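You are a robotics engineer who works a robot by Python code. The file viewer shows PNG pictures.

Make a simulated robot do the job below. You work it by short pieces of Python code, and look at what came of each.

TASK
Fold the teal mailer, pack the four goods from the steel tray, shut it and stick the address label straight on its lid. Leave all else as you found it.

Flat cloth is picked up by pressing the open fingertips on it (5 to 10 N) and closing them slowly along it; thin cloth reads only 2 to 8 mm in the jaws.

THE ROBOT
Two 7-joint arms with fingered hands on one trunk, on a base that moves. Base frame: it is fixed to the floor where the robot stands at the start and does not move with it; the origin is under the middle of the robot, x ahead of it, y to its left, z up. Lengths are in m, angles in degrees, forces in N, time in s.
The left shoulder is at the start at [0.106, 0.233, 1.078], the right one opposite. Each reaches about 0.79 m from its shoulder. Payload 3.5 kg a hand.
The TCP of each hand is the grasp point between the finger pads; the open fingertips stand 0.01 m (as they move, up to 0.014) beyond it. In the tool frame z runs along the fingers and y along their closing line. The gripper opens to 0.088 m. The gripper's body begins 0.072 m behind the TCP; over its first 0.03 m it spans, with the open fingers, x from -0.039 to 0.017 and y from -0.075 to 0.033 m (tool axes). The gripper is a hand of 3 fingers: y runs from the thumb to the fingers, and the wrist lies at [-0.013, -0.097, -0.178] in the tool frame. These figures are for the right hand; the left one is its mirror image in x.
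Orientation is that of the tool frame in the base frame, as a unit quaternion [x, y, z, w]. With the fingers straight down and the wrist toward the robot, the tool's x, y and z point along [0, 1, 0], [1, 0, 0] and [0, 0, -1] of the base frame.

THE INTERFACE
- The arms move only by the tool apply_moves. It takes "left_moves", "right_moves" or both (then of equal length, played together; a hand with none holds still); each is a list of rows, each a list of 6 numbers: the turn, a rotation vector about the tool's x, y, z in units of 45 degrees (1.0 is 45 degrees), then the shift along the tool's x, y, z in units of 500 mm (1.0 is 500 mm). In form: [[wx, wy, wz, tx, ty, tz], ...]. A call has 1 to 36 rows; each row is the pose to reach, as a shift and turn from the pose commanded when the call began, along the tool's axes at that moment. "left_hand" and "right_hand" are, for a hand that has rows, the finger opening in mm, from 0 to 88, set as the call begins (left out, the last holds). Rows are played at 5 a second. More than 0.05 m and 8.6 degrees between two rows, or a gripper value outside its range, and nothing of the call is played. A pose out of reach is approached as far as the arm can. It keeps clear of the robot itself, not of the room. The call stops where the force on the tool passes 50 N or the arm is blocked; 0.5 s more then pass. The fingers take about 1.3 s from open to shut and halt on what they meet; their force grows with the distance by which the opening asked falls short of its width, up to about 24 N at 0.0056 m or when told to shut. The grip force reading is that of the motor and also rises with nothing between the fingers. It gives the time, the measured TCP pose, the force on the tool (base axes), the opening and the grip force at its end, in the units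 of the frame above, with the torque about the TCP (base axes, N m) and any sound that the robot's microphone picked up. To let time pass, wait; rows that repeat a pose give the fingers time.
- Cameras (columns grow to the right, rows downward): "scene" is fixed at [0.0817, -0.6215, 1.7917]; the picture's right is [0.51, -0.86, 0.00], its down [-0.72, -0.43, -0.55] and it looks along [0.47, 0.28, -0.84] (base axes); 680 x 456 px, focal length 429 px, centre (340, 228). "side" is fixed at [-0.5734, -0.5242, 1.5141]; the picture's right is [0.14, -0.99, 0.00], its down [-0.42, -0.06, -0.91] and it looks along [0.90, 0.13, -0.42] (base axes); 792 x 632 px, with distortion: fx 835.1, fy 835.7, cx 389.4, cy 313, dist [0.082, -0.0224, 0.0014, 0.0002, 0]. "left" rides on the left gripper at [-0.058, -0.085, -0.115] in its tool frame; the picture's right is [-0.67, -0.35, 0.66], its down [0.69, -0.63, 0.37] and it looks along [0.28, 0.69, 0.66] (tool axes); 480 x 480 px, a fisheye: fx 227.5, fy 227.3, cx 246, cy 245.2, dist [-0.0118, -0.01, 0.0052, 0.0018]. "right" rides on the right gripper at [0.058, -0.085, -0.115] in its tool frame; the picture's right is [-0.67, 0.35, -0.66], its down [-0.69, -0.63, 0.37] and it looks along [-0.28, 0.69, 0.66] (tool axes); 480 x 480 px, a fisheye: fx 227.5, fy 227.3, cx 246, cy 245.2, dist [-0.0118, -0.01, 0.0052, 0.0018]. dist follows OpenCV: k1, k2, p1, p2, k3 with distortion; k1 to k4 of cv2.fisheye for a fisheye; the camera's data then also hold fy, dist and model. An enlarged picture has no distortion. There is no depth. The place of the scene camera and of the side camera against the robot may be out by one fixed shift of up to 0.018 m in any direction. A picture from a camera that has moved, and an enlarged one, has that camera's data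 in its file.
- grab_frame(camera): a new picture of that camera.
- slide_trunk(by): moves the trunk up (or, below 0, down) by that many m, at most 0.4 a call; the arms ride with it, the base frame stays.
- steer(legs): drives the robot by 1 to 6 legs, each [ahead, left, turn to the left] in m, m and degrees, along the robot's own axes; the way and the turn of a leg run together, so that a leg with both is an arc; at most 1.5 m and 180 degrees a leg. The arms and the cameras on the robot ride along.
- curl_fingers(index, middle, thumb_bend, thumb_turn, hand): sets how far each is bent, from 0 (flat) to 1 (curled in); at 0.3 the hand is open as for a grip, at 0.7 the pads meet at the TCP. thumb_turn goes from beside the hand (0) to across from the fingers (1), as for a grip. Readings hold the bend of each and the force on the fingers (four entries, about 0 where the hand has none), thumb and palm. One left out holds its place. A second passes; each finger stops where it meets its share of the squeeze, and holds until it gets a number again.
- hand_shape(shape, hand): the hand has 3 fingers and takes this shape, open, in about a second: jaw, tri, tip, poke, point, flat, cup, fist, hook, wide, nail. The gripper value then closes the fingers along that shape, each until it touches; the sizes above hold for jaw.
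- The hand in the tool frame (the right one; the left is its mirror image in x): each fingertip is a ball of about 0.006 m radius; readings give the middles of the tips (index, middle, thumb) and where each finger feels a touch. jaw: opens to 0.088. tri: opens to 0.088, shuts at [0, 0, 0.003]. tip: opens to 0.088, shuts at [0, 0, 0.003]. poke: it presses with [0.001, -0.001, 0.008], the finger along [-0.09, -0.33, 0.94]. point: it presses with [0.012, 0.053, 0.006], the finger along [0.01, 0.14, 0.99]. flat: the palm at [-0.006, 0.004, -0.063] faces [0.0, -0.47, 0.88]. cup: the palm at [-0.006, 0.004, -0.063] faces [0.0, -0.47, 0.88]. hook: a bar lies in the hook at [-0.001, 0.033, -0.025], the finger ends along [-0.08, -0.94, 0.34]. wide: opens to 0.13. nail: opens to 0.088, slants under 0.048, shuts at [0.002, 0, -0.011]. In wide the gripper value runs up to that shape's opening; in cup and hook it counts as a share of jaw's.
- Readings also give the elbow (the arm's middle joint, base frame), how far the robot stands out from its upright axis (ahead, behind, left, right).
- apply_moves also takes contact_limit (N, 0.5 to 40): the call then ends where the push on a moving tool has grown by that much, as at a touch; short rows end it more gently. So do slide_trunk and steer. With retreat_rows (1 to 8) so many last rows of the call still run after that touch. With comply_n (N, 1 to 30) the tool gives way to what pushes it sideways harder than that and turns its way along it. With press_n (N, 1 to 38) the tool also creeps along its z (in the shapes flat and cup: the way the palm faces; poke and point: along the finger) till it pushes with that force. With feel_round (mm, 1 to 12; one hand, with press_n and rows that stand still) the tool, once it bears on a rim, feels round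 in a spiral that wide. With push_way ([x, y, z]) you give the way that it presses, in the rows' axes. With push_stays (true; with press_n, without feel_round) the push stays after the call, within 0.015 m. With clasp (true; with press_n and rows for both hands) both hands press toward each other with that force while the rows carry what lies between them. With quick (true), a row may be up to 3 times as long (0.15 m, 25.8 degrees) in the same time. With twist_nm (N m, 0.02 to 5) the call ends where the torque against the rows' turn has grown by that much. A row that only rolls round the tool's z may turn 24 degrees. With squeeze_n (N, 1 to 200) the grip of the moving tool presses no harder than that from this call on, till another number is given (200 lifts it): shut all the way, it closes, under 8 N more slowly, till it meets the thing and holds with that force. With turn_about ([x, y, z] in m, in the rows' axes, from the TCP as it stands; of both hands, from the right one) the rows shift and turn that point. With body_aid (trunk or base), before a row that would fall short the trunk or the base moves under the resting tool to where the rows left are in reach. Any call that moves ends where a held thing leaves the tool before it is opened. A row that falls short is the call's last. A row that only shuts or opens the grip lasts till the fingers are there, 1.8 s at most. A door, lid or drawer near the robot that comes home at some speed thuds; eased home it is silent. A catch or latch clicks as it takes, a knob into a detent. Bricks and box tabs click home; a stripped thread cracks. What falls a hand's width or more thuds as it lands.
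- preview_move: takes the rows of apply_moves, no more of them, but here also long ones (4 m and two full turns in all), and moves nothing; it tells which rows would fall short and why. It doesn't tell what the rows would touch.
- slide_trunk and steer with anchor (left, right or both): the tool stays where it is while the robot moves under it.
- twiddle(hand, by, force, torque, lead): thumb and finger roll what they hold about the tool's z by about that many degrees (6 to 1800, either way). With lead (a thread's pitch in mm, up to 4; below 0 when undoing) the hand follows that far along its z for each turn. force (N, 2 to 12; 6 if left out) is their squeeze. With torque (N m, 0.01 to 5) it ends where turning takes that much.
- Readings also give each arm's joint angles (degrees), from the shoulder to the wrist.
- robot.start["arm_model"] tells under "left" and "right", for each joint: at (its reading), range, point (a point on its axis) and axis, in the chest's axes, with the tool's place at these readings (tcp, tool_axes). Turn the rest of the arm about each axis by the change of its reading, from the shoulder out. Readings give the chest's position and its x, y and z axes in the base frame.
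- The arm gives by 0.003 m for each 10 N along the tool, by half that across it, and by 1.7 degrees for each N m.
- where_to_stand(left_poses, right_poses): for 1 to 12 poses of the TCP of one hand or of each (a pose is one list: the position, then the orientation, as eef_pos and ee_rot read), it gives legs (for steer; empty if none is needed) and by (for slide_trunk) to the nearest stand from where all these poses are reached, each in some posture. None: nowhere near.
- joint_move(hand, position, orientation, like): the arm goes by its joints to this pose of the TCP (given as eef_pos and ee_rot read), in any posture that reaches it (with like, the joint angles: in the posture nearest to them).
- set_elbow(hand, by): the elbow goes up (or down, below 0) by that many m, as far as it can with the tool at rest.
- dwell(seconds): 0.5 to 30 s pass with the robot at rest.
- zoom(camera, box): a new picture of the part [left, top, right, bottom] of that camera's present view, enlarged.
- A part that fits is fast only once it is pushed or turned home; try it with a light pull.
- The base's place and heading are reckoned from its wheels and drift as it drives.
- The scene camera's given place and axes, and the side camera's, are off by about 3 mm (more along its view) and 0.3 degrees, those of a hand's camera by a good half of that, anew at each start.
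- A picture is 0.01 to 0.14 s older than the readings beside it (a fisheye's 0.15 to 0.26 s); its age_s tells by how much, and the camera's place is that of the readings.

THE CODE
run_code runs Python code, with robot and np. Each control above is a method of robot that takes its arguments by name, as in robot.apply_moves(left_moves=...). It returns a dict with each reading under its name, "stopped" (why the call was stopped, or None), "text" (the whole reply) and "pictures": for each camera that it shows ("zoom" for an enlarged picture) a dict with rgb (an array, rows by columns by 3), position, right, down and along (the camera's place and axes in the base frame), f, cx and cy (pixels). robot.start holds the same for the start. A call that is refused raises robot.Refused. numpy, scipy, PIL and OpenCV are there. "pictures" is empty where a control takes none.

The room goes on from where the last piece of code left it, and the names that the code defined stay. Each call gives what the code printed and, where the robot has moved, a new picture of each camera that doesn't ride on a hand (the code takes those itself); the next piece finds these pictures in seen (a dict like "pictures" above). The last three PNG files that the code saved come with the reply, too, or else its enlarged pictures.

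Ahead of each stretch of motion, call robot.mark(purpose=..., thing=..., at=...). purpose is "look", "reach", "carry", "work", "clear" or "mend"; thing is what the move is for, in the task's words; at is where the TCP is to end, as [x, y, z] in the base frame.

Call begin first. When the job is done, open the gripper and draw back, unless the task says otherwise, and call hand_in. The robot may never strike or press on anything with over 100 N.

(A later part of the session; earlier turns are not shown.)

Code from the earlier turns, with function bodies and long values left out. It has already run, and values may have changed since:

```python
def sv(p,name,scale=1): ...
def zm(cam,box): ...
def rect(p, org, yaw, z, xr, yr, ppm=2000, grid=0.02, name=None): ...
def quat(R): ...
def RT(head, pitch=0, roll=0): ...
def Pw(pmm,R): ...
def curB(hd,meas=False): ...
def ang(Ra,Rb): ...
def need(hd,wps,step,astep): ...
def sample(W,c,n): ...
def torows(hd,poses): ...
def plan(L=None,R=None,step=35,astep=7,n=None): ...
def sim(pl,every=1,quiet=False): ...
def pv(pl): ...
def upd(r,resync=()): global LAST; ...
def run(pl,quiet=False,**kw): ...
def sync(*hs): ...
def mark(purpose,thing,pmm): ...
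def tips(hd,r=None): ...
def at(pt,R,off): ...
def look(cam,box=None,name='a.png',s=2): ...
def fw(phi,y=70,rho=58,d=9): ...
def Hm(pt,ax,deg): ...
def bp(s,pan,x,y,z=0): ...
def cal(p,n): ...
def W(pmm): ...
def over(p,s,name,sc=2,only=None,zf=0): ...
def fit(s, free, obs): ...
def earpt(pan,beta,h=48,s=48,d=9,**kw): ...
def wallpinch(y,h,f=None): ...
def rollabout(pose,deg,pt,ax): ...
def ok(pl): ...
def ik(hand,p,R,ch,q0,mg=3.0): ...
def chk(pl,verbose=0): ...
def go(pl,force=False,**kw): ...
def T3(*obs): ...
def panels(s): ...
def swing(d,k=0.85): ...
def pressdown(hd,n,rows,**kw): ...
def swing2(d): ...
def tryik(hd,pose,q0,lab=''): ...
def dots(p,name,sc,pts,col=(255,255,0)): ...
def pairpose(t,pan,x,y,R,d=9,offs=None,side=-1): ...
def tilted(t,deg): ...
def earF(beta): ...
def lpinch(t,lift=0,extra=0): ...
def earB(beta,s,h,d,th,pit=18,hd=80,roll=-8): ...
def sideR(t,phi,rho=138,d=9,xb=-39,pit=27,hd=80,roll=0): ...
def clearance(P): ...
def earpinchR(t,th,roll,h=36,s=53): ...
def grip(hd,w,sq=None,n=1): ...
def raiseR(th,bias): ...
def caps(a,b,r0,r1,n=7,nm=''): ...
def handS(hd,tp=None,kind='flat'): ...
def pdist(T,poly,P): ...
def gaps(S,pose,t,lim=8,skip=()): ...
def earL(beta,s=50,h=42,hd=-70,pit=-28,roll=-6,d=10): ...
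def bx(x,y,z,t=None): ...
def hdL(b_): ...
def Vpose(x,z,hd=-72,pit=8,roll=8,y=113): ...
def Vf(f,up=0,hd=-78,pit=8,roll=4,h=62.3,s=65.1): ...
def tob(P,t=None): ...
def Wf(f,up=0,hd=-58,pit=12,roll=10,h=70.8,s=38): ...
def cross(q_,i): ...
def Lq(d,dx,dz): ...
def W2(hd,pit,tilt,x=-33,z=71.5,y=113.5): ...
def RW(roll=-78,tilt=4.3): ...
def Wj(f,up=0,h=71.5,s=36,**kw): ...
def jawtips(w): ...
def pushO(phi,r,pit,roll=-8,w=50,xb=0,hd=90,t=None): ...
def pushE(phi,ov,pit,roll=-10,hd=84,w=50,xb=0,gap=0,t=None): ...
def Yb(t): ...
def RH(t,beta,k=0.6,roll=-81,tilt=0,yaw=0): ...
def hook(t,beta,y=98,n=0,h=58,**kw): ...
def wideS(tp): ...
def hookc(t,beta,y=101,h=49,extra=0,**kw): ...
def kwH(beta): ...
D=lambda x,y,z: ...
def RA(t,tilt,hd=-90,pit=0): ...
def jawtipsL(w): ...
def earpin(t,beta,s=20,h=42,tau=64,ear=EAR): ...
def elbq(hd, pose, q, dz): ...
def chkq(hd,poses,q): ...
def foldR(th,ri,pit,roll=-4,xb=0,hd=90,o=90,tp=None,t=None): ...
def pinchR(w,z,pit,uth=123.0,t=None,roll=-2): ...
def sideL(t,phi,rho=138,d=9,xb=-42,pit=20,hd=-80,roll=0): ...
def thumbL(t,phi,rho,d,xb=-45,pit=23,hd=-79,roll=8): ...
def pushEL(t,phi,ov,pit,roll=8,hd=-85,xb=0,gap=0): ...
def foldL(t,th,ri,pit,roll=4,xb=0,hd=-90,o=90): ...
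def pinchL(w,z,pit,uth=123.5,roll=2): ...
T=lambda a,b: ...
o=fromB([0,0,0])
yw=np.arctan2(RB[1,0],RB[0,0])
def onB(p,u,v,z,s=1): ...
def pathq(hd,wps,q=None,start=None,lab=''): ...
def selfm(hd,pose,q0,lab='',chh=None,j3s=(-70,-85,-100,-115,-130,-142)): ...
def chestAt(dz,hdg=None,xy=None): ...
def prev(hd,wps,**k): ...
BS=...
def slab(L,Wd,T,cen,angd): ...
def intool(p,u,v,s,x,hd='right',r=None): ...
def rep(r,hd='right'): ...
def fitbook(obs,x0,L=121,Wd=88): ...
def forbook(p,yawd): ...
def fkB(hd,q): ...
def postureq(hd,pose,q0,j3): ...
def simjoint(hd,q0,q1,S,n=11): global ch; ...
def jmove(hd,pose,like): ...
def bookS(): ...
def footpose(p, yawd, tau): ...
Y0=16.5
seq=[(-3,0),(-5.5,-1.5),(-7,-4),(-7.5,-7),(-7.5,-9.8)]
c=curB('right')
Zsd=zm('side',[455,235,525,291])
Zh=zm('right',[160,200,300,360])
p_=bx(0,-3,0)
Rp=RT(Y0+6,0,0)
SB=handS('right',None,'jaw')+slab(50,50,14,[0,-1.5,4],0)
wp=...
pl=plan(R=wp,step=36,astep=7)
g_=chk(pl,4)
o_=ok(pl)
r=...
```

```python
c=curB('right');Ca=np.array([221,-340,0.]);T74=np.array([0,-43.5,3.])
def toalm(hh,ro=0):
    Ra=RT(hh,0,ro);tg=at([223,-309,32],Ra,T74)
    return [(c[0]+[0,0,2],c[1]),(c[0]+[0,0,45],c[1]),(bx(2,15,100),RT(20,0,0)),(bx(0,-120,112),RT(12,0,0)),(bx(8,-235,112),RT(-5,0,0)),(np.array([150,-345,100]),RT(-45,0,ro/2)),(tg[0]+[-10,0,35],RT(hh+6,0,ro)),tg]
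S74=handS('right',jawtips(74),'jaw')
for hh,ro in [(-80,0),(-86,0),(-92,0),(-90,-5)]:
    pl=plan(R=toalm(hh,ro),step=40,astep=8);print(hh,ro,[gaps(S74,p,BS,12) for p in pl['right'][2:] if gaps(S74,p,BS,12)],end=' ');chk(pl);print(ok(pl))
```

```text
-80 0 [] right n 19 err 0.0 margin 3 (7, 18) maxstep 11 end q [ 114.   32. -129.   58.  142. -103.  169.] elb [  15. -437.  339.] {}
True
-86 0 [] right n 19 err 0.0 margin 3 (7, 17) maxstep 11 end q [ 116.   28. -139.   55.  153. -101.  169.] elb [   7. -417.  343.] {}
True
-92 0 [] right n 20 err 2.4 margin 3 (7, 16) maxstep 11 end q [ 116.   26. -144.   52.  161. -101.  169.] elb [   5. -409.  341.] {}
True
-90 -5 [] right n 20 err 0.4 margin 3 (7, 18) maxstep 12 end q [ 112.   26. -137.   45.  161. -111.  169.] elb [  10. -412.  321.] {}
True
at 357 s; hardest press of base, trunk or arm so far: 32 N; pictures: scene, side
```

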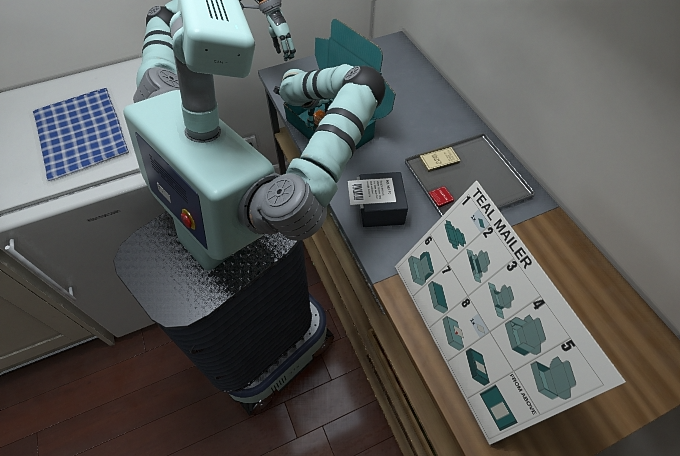

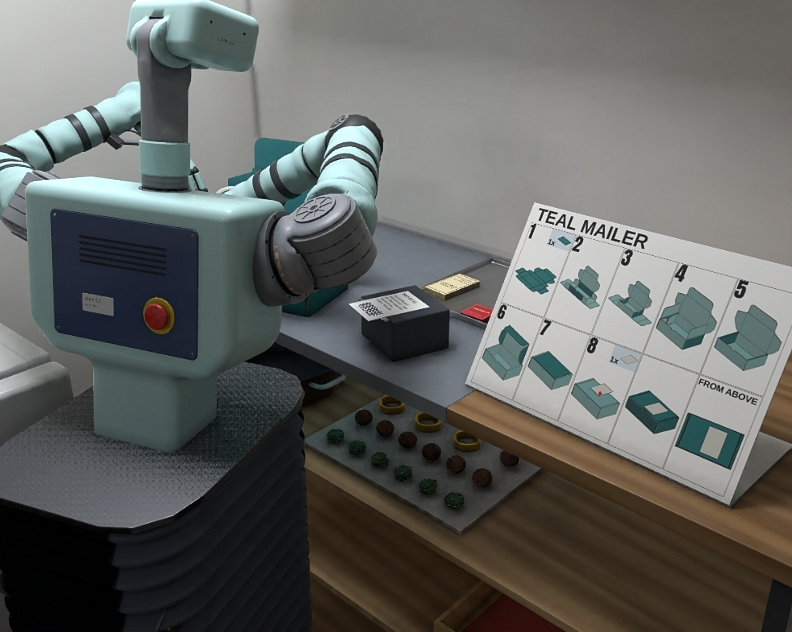

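```python
Ra=RT(-85,0,0)
wp=toalm(-85)
pl=plan(R=wp[1:],step=40,astep=8);pl['right']=[(c[0]+[0,0,1],c[1]),(c[0]+[0,0,2],c[1]),(c[0]+[0,0,12],c[1])]+pl['right']
mark('clear','biryani masala, left in the mailer',bx(2,15,100))
r=run({'right':pl['right'][:5]},right_hand=74,quiet=True)
mark('reach','flaked almonds in the steel tray',Ca+[0,-10,13])
r=run({'right':pl['right'][5:]});rep(r);print(tips('right'))
Hn=robot.grab_frame(camera='right')['pictures']['right'];sv(Hn,'a.png',2)
rect(Hn,o,yw,o[2]+0.016,(0.15,0.29),(-0.42,-0.28),ppm=6000,grid=0.01,name='b.png')
Zsd=zm('side',[415,245,495,309]);sv(Zsd,'c.png')
```

```text
t 362.8 stopped: None
  right B mm [ 225.9 -353.9   34.9] F [-0.8  0.3 -0.3] w 75.4 g 0.1 elb [  13. -436.  347.] q [ 115.   31. -133.   58.  148. -104.  173.]
   right joints allow a turn about the tool's z of: [0.0, -120.0] | hardest press of base, trunk or arm so far: 32 N | stops so far: 1
t 362.8 None tips [[5.0, 43.1, 2.9], [-8.9, 42.7, 4.7], [0.3, -44.0, 3.5]] touch None [0.0, 0.1, 0.0, 0.0, 0.0, 0.0] F [-0.8  0.3 -0.3]
[[ 234.6845 -396.4007   32.    ]
 [ 220.8027 -397.2166   30.2   ]
 [ 222.3926 -310.0444   31.4   ]]
at 363 s; hardest press of base, trunk or arm so far: 32 N; pictures: scene, side, a.png, b.png, c.png
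```

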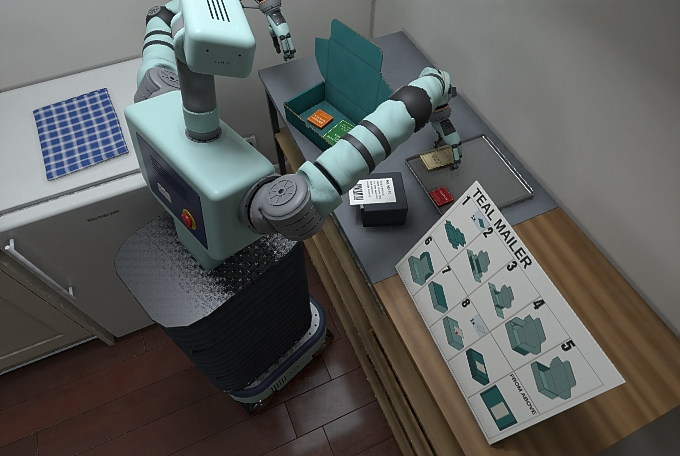

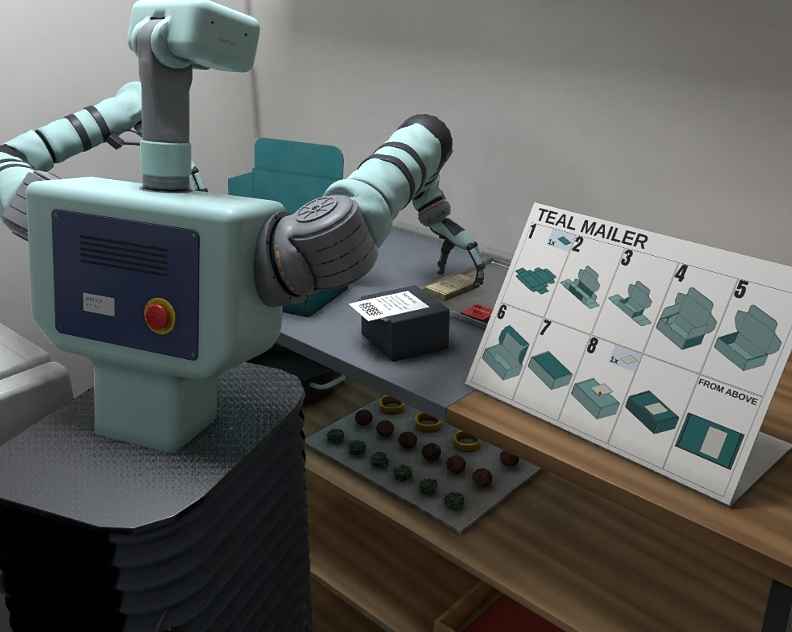

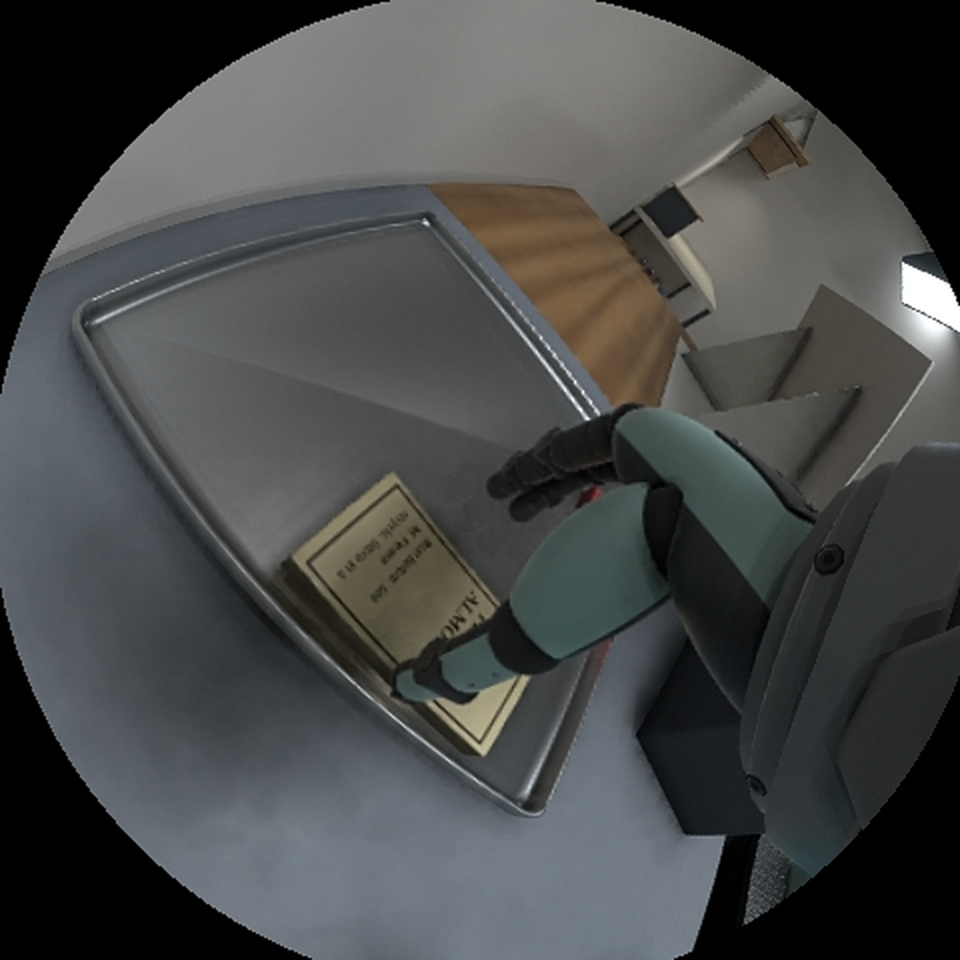

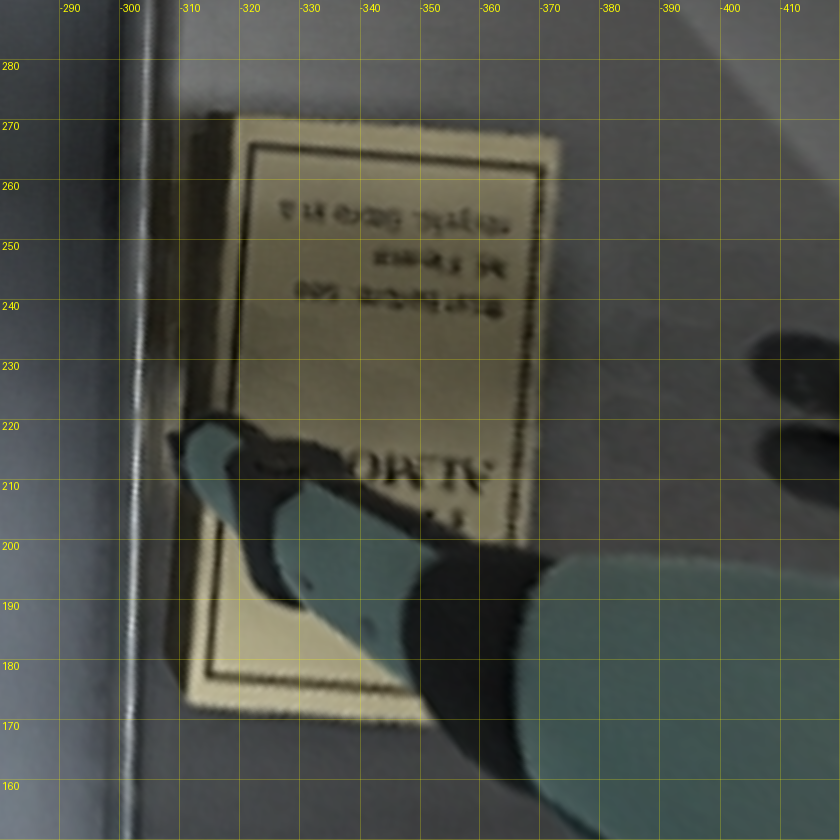

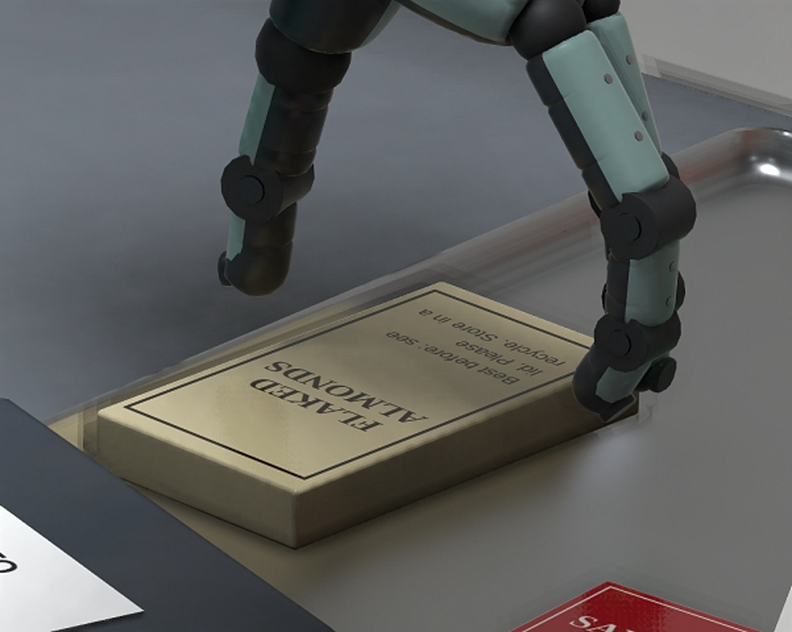

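```python
c=curB('right');th=tips('right')[2]
seq=[(219,-311,25),(218,-311.5,21.5),(218,-314,19),(218,-317,16.5),(218,-319,13.5),(218,-319.5,11.2)]
r=run({'right':[(c[0]+np.array(p)-th,c[1]) for p in seq]},contact_limit=5);rep(r);print(tips('right'))
Zsd=zm('side',[415,245,495,309]);sv(Zsd,'c.png')
if not r['stopped'] and tips('right')[2][2]<13:
    r=grip('right',0,10,n=4);rep(r)
    if r['right_finger forces'][4]<4: r=robot.dwell(seconds=0.5);upd(r);rep(r)
    c=curB('right')
    if r['right_finger forces'][4]>4:
        mark('carry','flaked almonds into the mailer',bx(5,-42,22))
        r=run({'right':[(c[0]+d_,c[1]) for d_ in ([0,-1,5],[-1,-3,13],[-4,-5,24])]},quiet=True);rep(r)
    Zsd=zm('side',[415,245,495,309]);sv(Zsd,'b.png')
Zh=zm('right',[130,200,310,400]);sv(Zh,'a.png',2)
```

```text
t 364.5 stopped: stopped in row 6 (right hand): the force on the tool changed by as much as was asked; the commanded pose now lies on the row's line, as far along as the tool got
  right B mm [ 222.  -360.4   23.9] F [0.4 0.6 2.7] w 73.3 g 0.1 elb [  19. -438.  343.] q [ 115.   32. -133.   61.  146. -101.  173.]
   right joints allow a turn about the tool's z of: [10.0, -120.0] | hardest press of base, trunk or arm so far: 32 N | stops so far: 1 | stopped in row 6 (right hand): the force on the tool changed by as much as was asked; the commanded pose now lies on the row's line, as far along as the tool got
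t 364.5 stopped in row 6 (right hand): the force on the tool changed by as much as was asked; the commanded pose now lies on the row's line, as far along as the tool got tips [[5.0, 43.1, 2.9], [-8.9, 42.7, 4.7], [-1.5, -43.5, 2.0]] touch [None, None, [-1.0, -43.2, 7.5]] [0.0, 0.0, 0.1, 0.0, 2.9, 0.0] F [0.4 0.6 2.7]
[[ 230.6225 -402.9531   20.9141]
 [ 216.7379 -403.7389   19.1221]
 [ 216.7475 -317.227    21.9848]]
at 365 s; hardest press of base, trunk or arm so far: 32 N; pictures: scene, side, c.png, a.png
```

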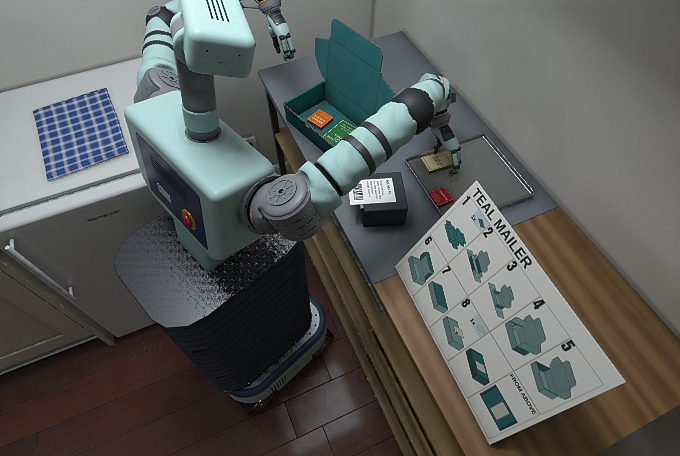

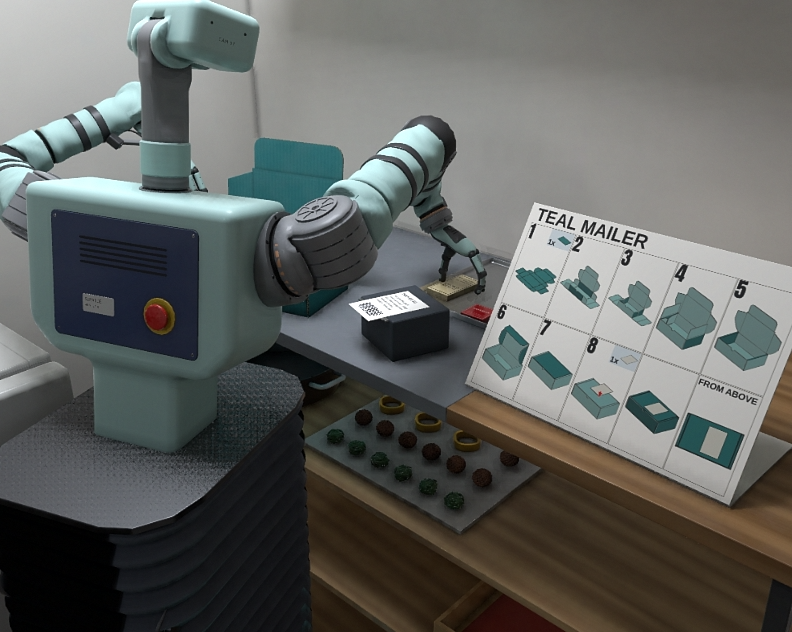

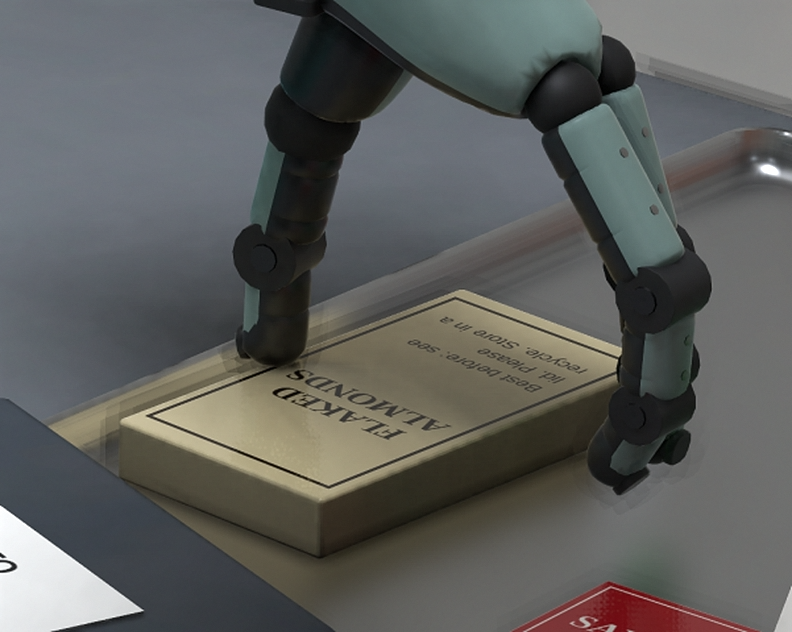

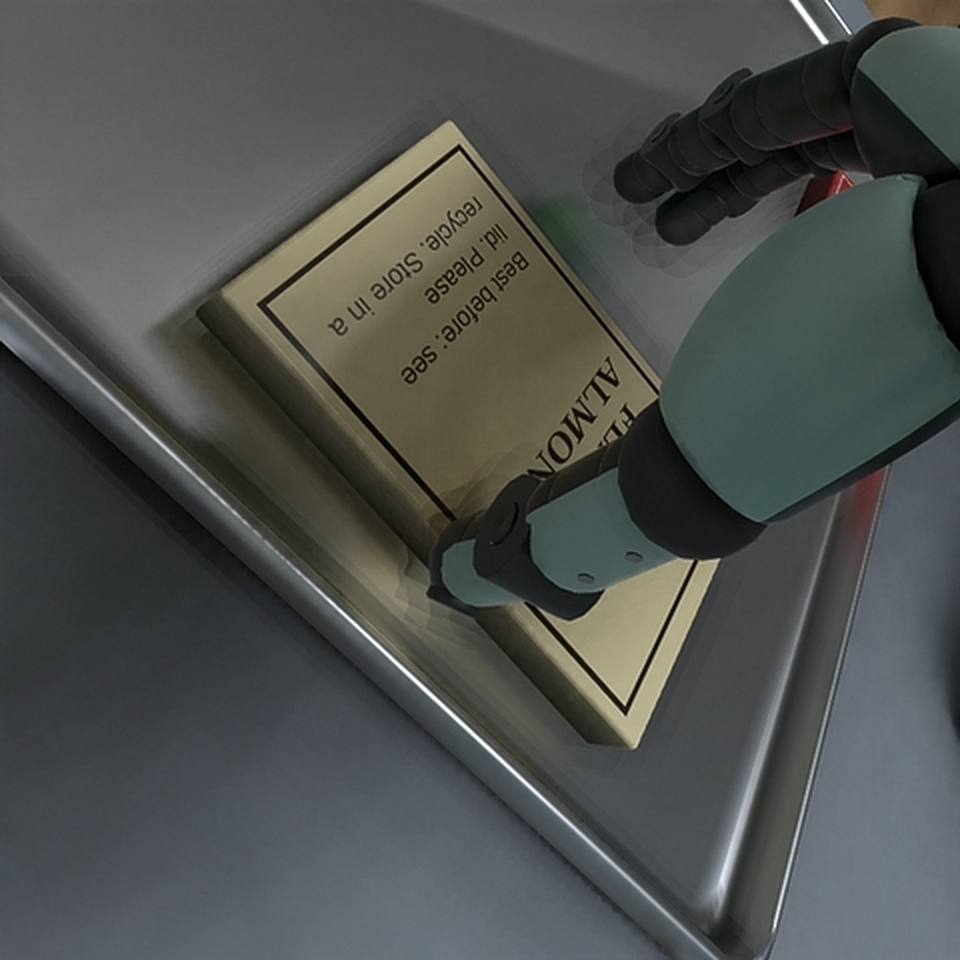

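```python
c=curB('right');th=tips('right')[2];th[2]=curB('right',True)[0][2]-3.3
seq=[(217.5,-314,23),(218,-310.2,22),(218,-310.2,18.5),(218,-311,15),(218,-312,12.8),(218,-312.5,11.3)]
r=run({'right':[(c[0]+np.array(p)-th,c[1]) for p in seq]},contact_limit=5);rep(r);print(tips('right'))
Zsd=zm('side',[415,245,495,309]);sv(Zsd,'c.png')
if tips('right')[2][2]<13:
    r=grip('right',0,10,n=4);rep(r)
    if r['right_finger forces'][4]<4: r=robot.dwell(seconds=0.5);upd(r);rep(r)
    c=curB('right')
    if r['right_finger forces'][4]>4:
        mark('carry','flaked almonds into the mailer',bx(5,-42,22))
        r=run({'right':[(c[0]+d_,c[1]) for d_ in ([0,-1,5],[-1,-3,13],[-4,-5,24])]},quiet=True);rep(r)
    Zsd=zm('side',[415,245,495,309]);sv(Zsd,'b.png')
Zh=zm('right',[130,200,310,400]);sv(Zh,'a.png',2)
```

```text
t 366.2 stopped: None
  right B mm [ 223.2 -354.6   14.1] F [ 0.4  1.3 -0.4] w 73.4 g 0.0 elb [  14. -435.  335.] q [ 113.   31. -133.   59.  146. -101.  173.]
   right joints allow a turn about the tool's z of: [10.0, -120.0] | hardest press of base, trunk or arm so far: 32 N | stops so far: 1
t 366.2 None tips [[5.0, 43.1, 2.9], [-8.9, 42.7, 4.7], [0.5, -44.1, 2.2]] touch None [0.0, 0.0, 0.0, 0.0, 0.1, 0.1] F [ 0.4  1.3 -0.4]
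[[ 231.8146 -397.1377   11.2   ]
 [ 217.9313 -397.9268    9.4   ]
 [ 219.8804 -310.6411   11.9   ]]
t 367.9 right w 50.7 [5.5, 3.5, 0.0, 0.0, 9.1, 0.0] None
t 367.9 None tips [[4.7, 34.6, 2.5], [-9.5, 31.2, 3.0], [0.2, -29.5, 3.1]] touch [[6.3, 29.8, 3.1], [-8.7, 28.3, 2.4], [0.2, -26.2, 2.2]] [5.5, 3.5, 0.0, 0.0, 9.1, 0.0] F [-0.8 -0.2 -0.1]
t 369.0 None tips [[4.7, 34.6, 2.5], [-9.5, 31.2, 3.0], [0.9, -30.1, 1.7]] touch [[6.0, 29.7, 2.1], [-8.1, 27.7, 2.7], [0.1, -26.6, 1.3]] [5.4, 3.5, 0.0, 0.0, 9.0, 0.1] F [ 0.5 -0.2 -0.4]
at 369 s; hardest press of base, trunk or arm so far: 32 N; pictures: scene, side, c.png, b.png, a.png
```

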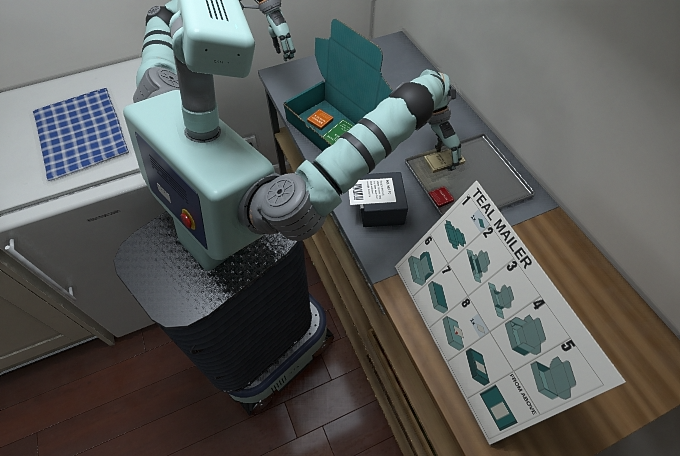

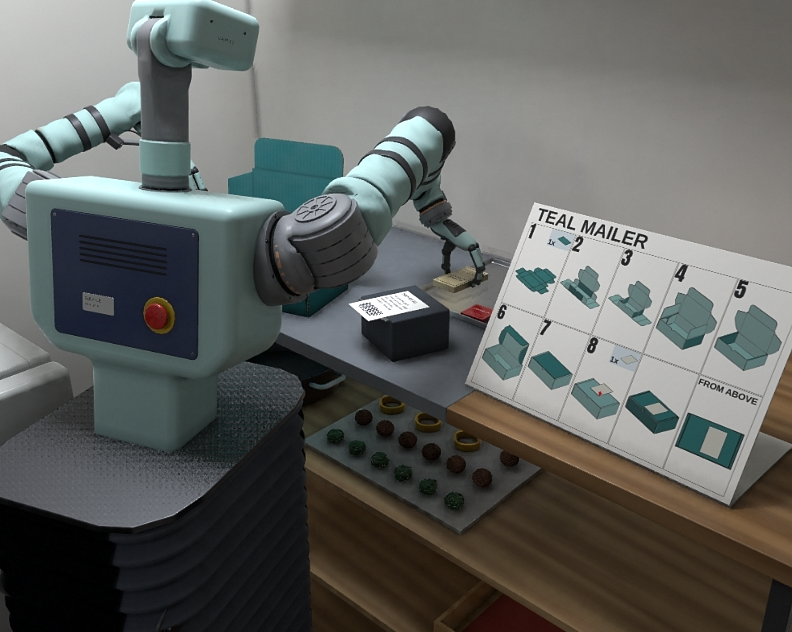

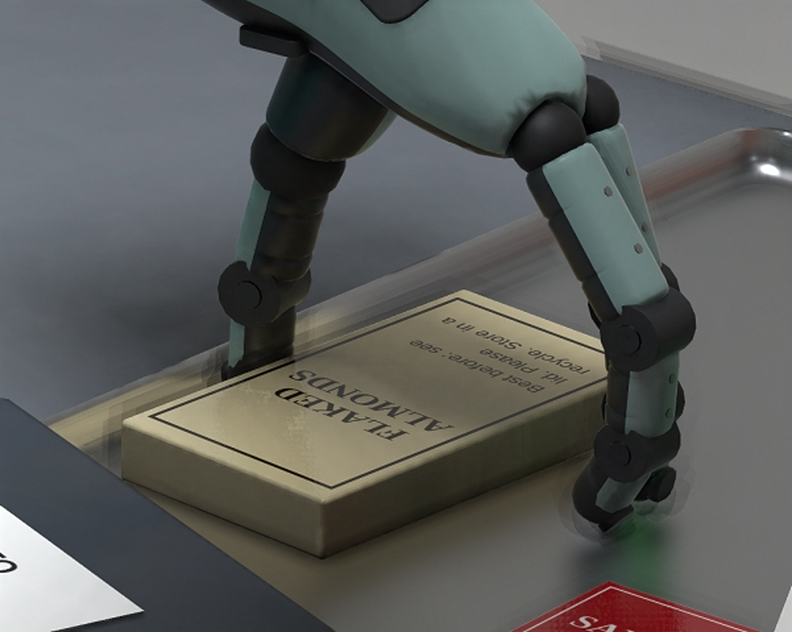

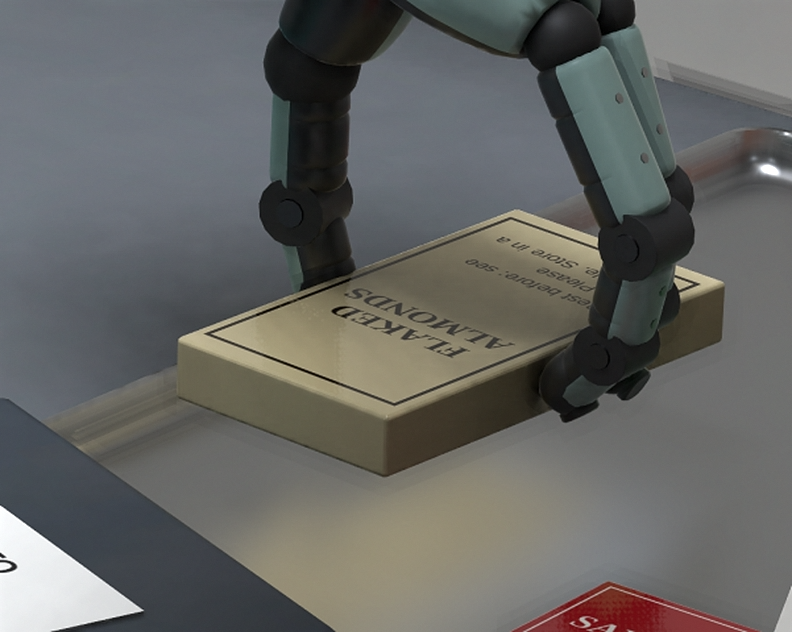

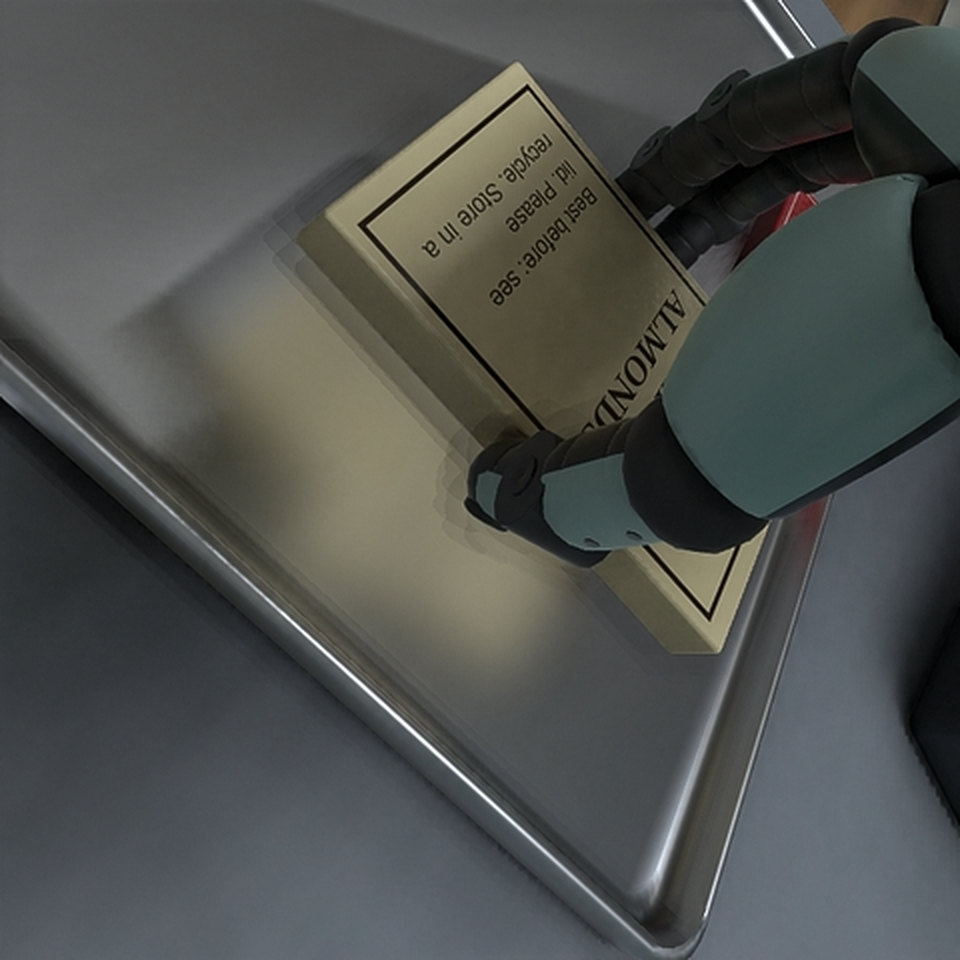

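```python
Rp=RT(Y0+8,0,0);c=curB('right')
SB=handS('right',None,'jaw')+slab(92,48,12,[-2,1,4],9)
wp=[(np.array([200,-360,80]),RT(-72,0,0)),(np.array([135,-352,112]),RT(-38,0,0)),(bx(0,-235,114),RT(0,0,0)),(bx(0,-110,112),RT(18,0,0)),(bx(4,-46,92),Rp),(bx(5,-41,60),Rp),(bx(5,-41,29),Rp)]
pl=plan(R=wp,step=36,astep=7.5)
for p in pl['right']:
    g_=gaps(SB,p,BS,14)
    if g_: print(tob(p[0]).round(),g_)
g_=chk(pl,4);o_=ok(pl)
mark('carry','flaked almonds into the mailer',bx(5,-41,22))
if o_:
    r=run(pl);rep(r)
    if not r['stopped']:
        r=run({'right':[(bx(5,-41,z),Rp) for z in (25.5,23.5,21.5,20)]},contact_limit=1.5);rep(r)
    Hn=robot.grab_frame(camera='right')['pictures']['right'];sv(Hn,'a.png',2)
    Zg=zm('scene',[410,165,480,215]);rect(cal(Zg,'scene'),o,yw,o[2]+0.016,(0.10,0.22),(-0.52,-0.40),ppm=6000,grid=0.01,name='b.png')
```

```text
[  4. -52.  94.] {'sR:good': 12, 'iR:good': 13}
[  5. -42.  64.] {'iR:good': 12}
[  5. -41.  29.] {'iR:good': 12}
   0 [ 209. -360.   62.] [ 122.   35. -135.   70.  143.  -97.  169.] [   5. -447.  385.]
   4 [ 155. -355.  102.] [ 133.   47. -131.  100.  121.  -88.  161.] [ -17. -502.  446.]
   8 [  95. -332.  113.] [ 136.   55. -125.  120.  103.  -82.  152.] [ -28. -542.  461.]
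   12 [  40. -268.  113.] [ 135.   51. -117.  127.   92.  -76.  141.] [ -25. -523.  458.]
   16 [   4. -135.   94.] [ 129.   32. -108.  110.   90.  -71.  130.] [ -23. -422.  427.]
right n 19 err 0.0 margin 3 (7, 0) maxstep 8 end q [ 122.   25. -111.  106.   81.  -70.  135.] elb [ -13. -394.  381.] {}
  ! right off by 2.9 mm 0.2 deg
t 373.2 stopped: None
  right B mm [   2.7 -124.9   26.2] F [-0.3  0.2 -1.2] w 50.8 g 9.5 elb [ -13. -397.  383.] q [ 123.   26. -111.  108.   81.  -70.  136.]
   right joints allow a turn about the tool's z of: [50.0, -50.0] | hardest press of base, trunk or arm so far: 32 N | stops so far: 1
t 373.2 None tips [[4.8, 33.0, 4.2], [-9.5, 31.2, 3.0], [-0.5, -31.2, 3.5]] touch [[6.1, 30.3, 4.1], [-8.6, 27.0, 3.1], [-1.2, -25.6, 3.0]] [5.3, 3.2, 0.0, 0.1, 8.3, 0.0] F [-0.3  0.2 -1.2]
t 374.6 stopped: stopped in row 4 (right hand): the force on the tool changed by as much as was asked; the commanded pose now lies on the row's line, as far along as the tool got
  right B mm [   2.1 -125.7   19.6] F [ 0.5 -0.4  0.1] w 50.8 g 10.4 elb [ -15. -395.  378.] q [ 122.   26. -112.  108.   80.  -70.  137.]
   right joints allow a turn about the tool's z of: [50.0, -60.0] | hardest press of base, trunk or arm so far: 32 N | stops so far: 1 | stopped in row 4 (right hand): the force on the tool changed by as much as was asked; the commanded pose now lies on the row's line, as far along as the tool got
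t 374.6 stopped in row 4 (right hand): the force on the tool changed by as much as was asked; the commanded pose now lies on the row's line, as far along as the tool got tips [[4.8, 33.0, 4.2], [-9.5, 31.2, 3.0], [0.2, -30.3, 2.7]] touch [[4.7, 29.2, 4.3], [-8.8, 28.3, 3.2], [0.7, -25.2, 2.0]] [5.7, 3.7, 0.0, 0.0, 9.2, 0.0] F [ 0.5 -0.4  0.1]
at 375 s; hardest press of base, trunk or arm so far: 32 N; pictures: scene, side, a.png, b.png
```

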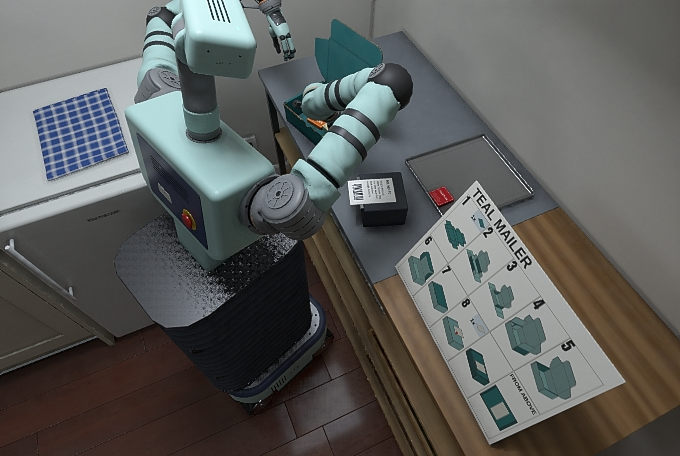

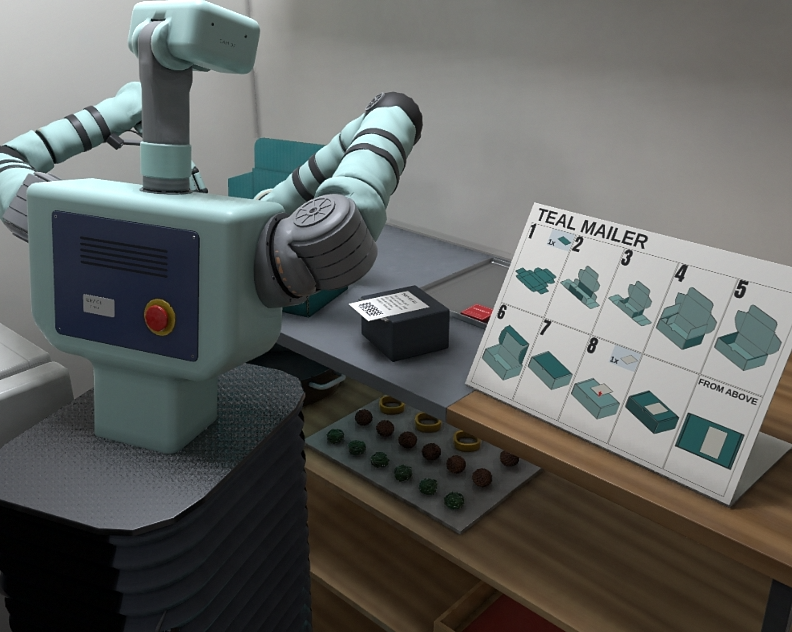

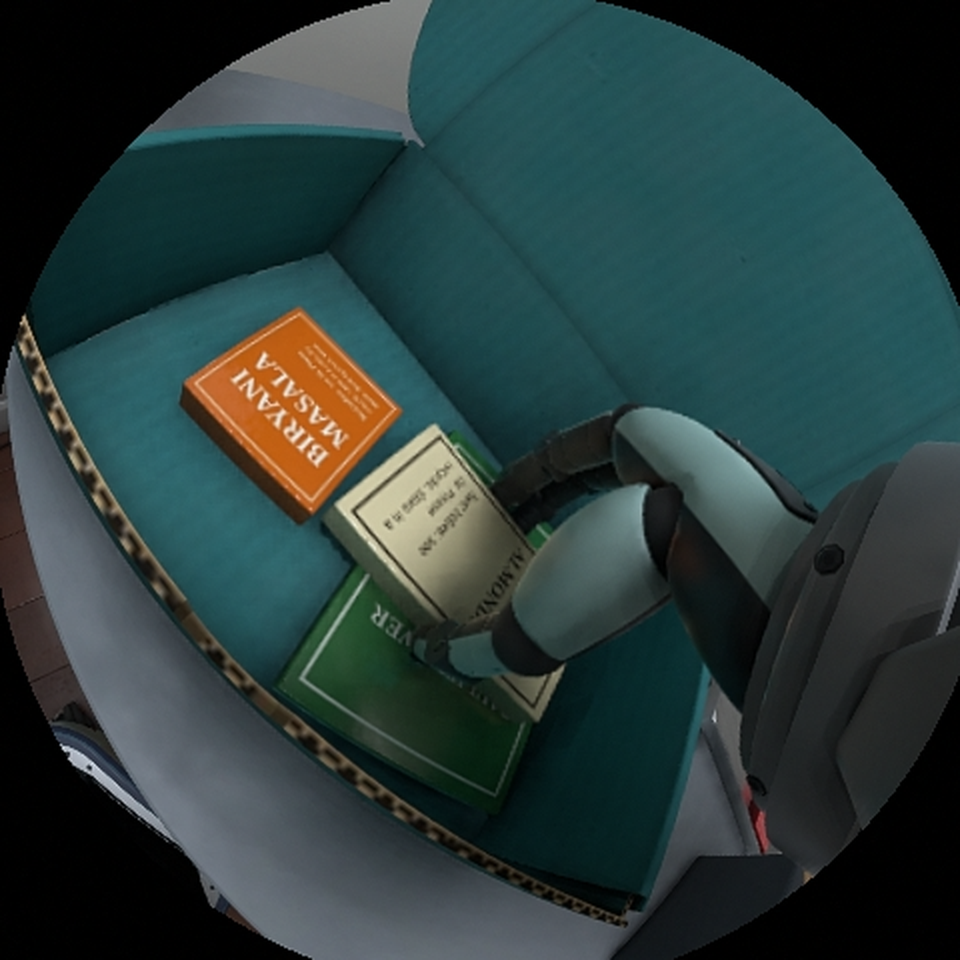

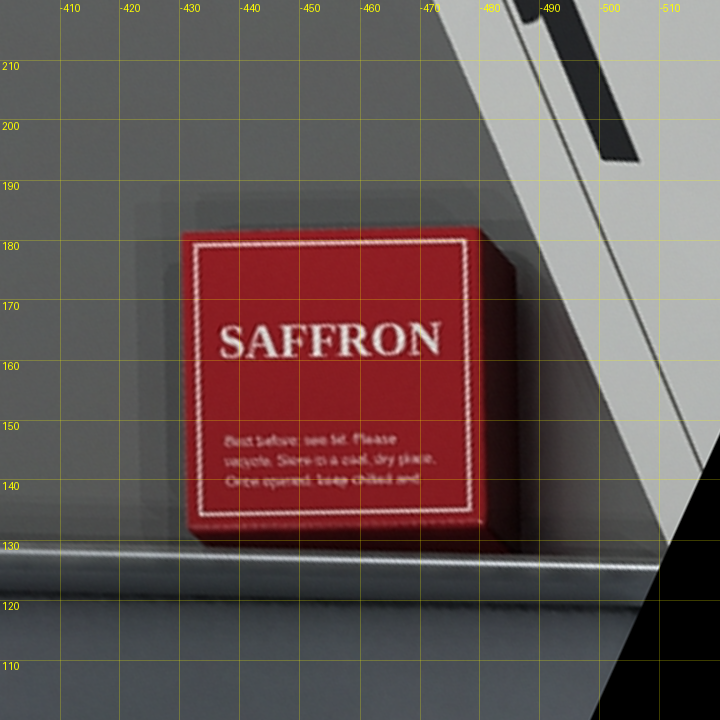

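```python
c=curB('right');Cs=np.array([153.5,-455,0.])
def tosaf(hh,ro=0):
    Ra=RT(hh,0,ro)
    return [(c[0]+[0,0,45],c[1]),(bx(2,-60,105),RT(20,0,0)),(bx(0,-160,116),RT(8,0,0)),(np.array([75,-330,116]),RT(-25,0,0)),(np.array([140,-425,100]),RT(-62,0,ro/2)),(Cs+[0,3,60],RT(hh+3,0,ro)),(Cs+[0,0,34],Ra)]
best=None
for hh,ro in [(-85,-3),(-80,-3),(-75,-3)]:
    pl=plan(R=tosaf(hh,ro),step=40,astep=8);print(hh,ro,[gaps(S74,p,BS,12) for p in pl['right'][1:] if gaps(S74,p,BS,12)],end=' ');chk(pl);print(ok(pl))
```

```text
-85 -3 [] right n 17 err 5.4 margin 3 (7, 14) maxstep 7 end q [ 126.   47. -144.   90.  140.  -88.  169.] elb [   1. -512.  408.] {}
right hand would fall short: row 17 (row 17: joint 3, 7 at its end (1 is at the shoulder); short by 0.011 m and 2.0 degrees; another posture of the arm reaches the last pose; with body_aid the robot looks for a place from which the rows are in reach)
right fingertips at the last pose, as now bent (base frame): [[0.805, -0.526, 0.883], [0.794, -0.518, 0.885], [0.832, -0.469, 0.884]]
False
-80 -3 [] right n 17 err 3.2 margin 3 (3, 15) maxstep 7 end q [ 127.   48. -144.   93.  135.  -86.  169.] elb [  -1. -514.  413.] {}
True
-75 -3 [] right n 16 err 1.1 margin 3 (7, 14) maxstep 7 end q [ 128.   49. -144.   96.  130.  -84.  169.] elb [  -3. -517.  417.] {}
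True
at 375 s; hardest press of base, trunk or arm so far: 32 N; pictures: scene, side
```

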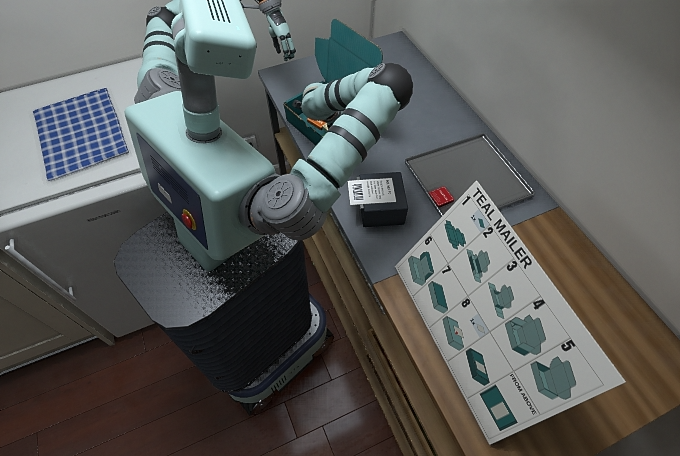

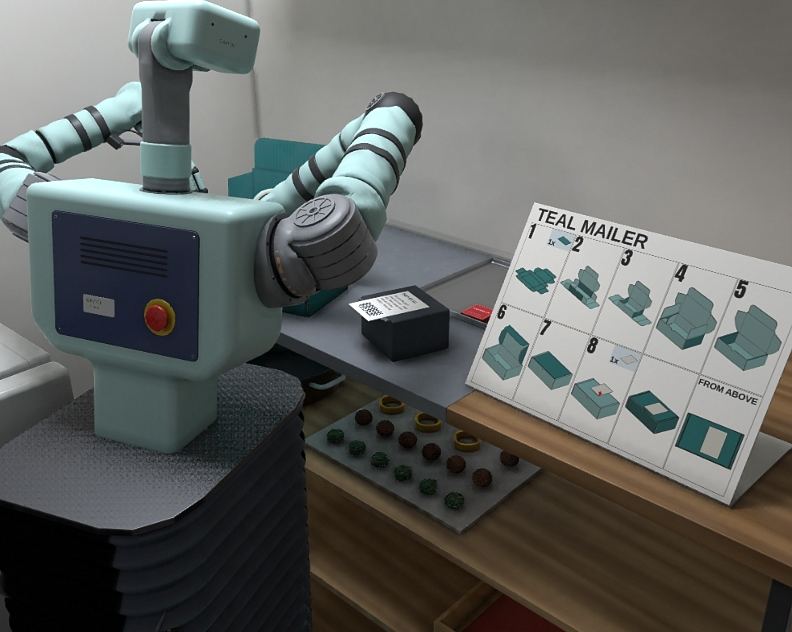

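```python
Cs=np.array([155,-455,0.])
pl=plan(R=tosaf(-75,-3),step=40,astep=8);pl['right']=[(c[0]+[0,0,1],c[1]),(c[0]+[0,0,2],c[1]),(c[0]+[0,0,12],c[1])]+pl['right']
mark('clear','flaked almonds, left in the mailer',bx(2,-60,105))
r=run({'right':pl['right'][:5]},right_hand=72,quiet=True)
mark('reach','saffron in the steel tray',Cs+[0,0,13])
r=run({'right':pl['right'][5:]});rep(r);print(tips('right'))
Hn=robot.grab_frame(camera='right')['pictures']['right'];sv(Hn,'a.png',2)
rect(Hn,o,yw,o[2]+0.015,(0.09,0.23),(-0.53,-0.39),ppm=6000,grid=0.01,name='b.png')
Zsd=zm('side',[440,270,510,326]);sv(Zsd,'c.png')
```

```text
! right off by 4.6 mm 0.3 deg
t 379.9 stopped: None
  right B mm [ 155.5 -451.4   36.8] F [ 0.1 -0.3  0.1] w 72.9 g 0.1 elb [   0. -525.  418.] q [ 128.   49. -142.   98.  130.  -87.  172.]
   right joints allow a turn about the tool's z of: [0.0, -110.0] | hardest press of base, trunk or arm so far: 32 N | stops so far: 1
t 379.9 None tips [[5.4, 41.2, 4.3], [-9.0, 42.2, 4.8], [-0.3, -42.6, 3.2]] touch None [0.0, 0.0, 0.0, 0.0, 0.0, 0.0] F [ 0.1 -0.3  0.1]
[[ 171.1119 -489.8489   32.3568]
 [ 157.4563 -494.5432   32.67  ]
 [ 143.978  -410.3589   33.4635]]
at 380 s; hardest press of base, trunk or arm so far: 32 N; pictures: scene, side, a.png, b.png, c.png
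```

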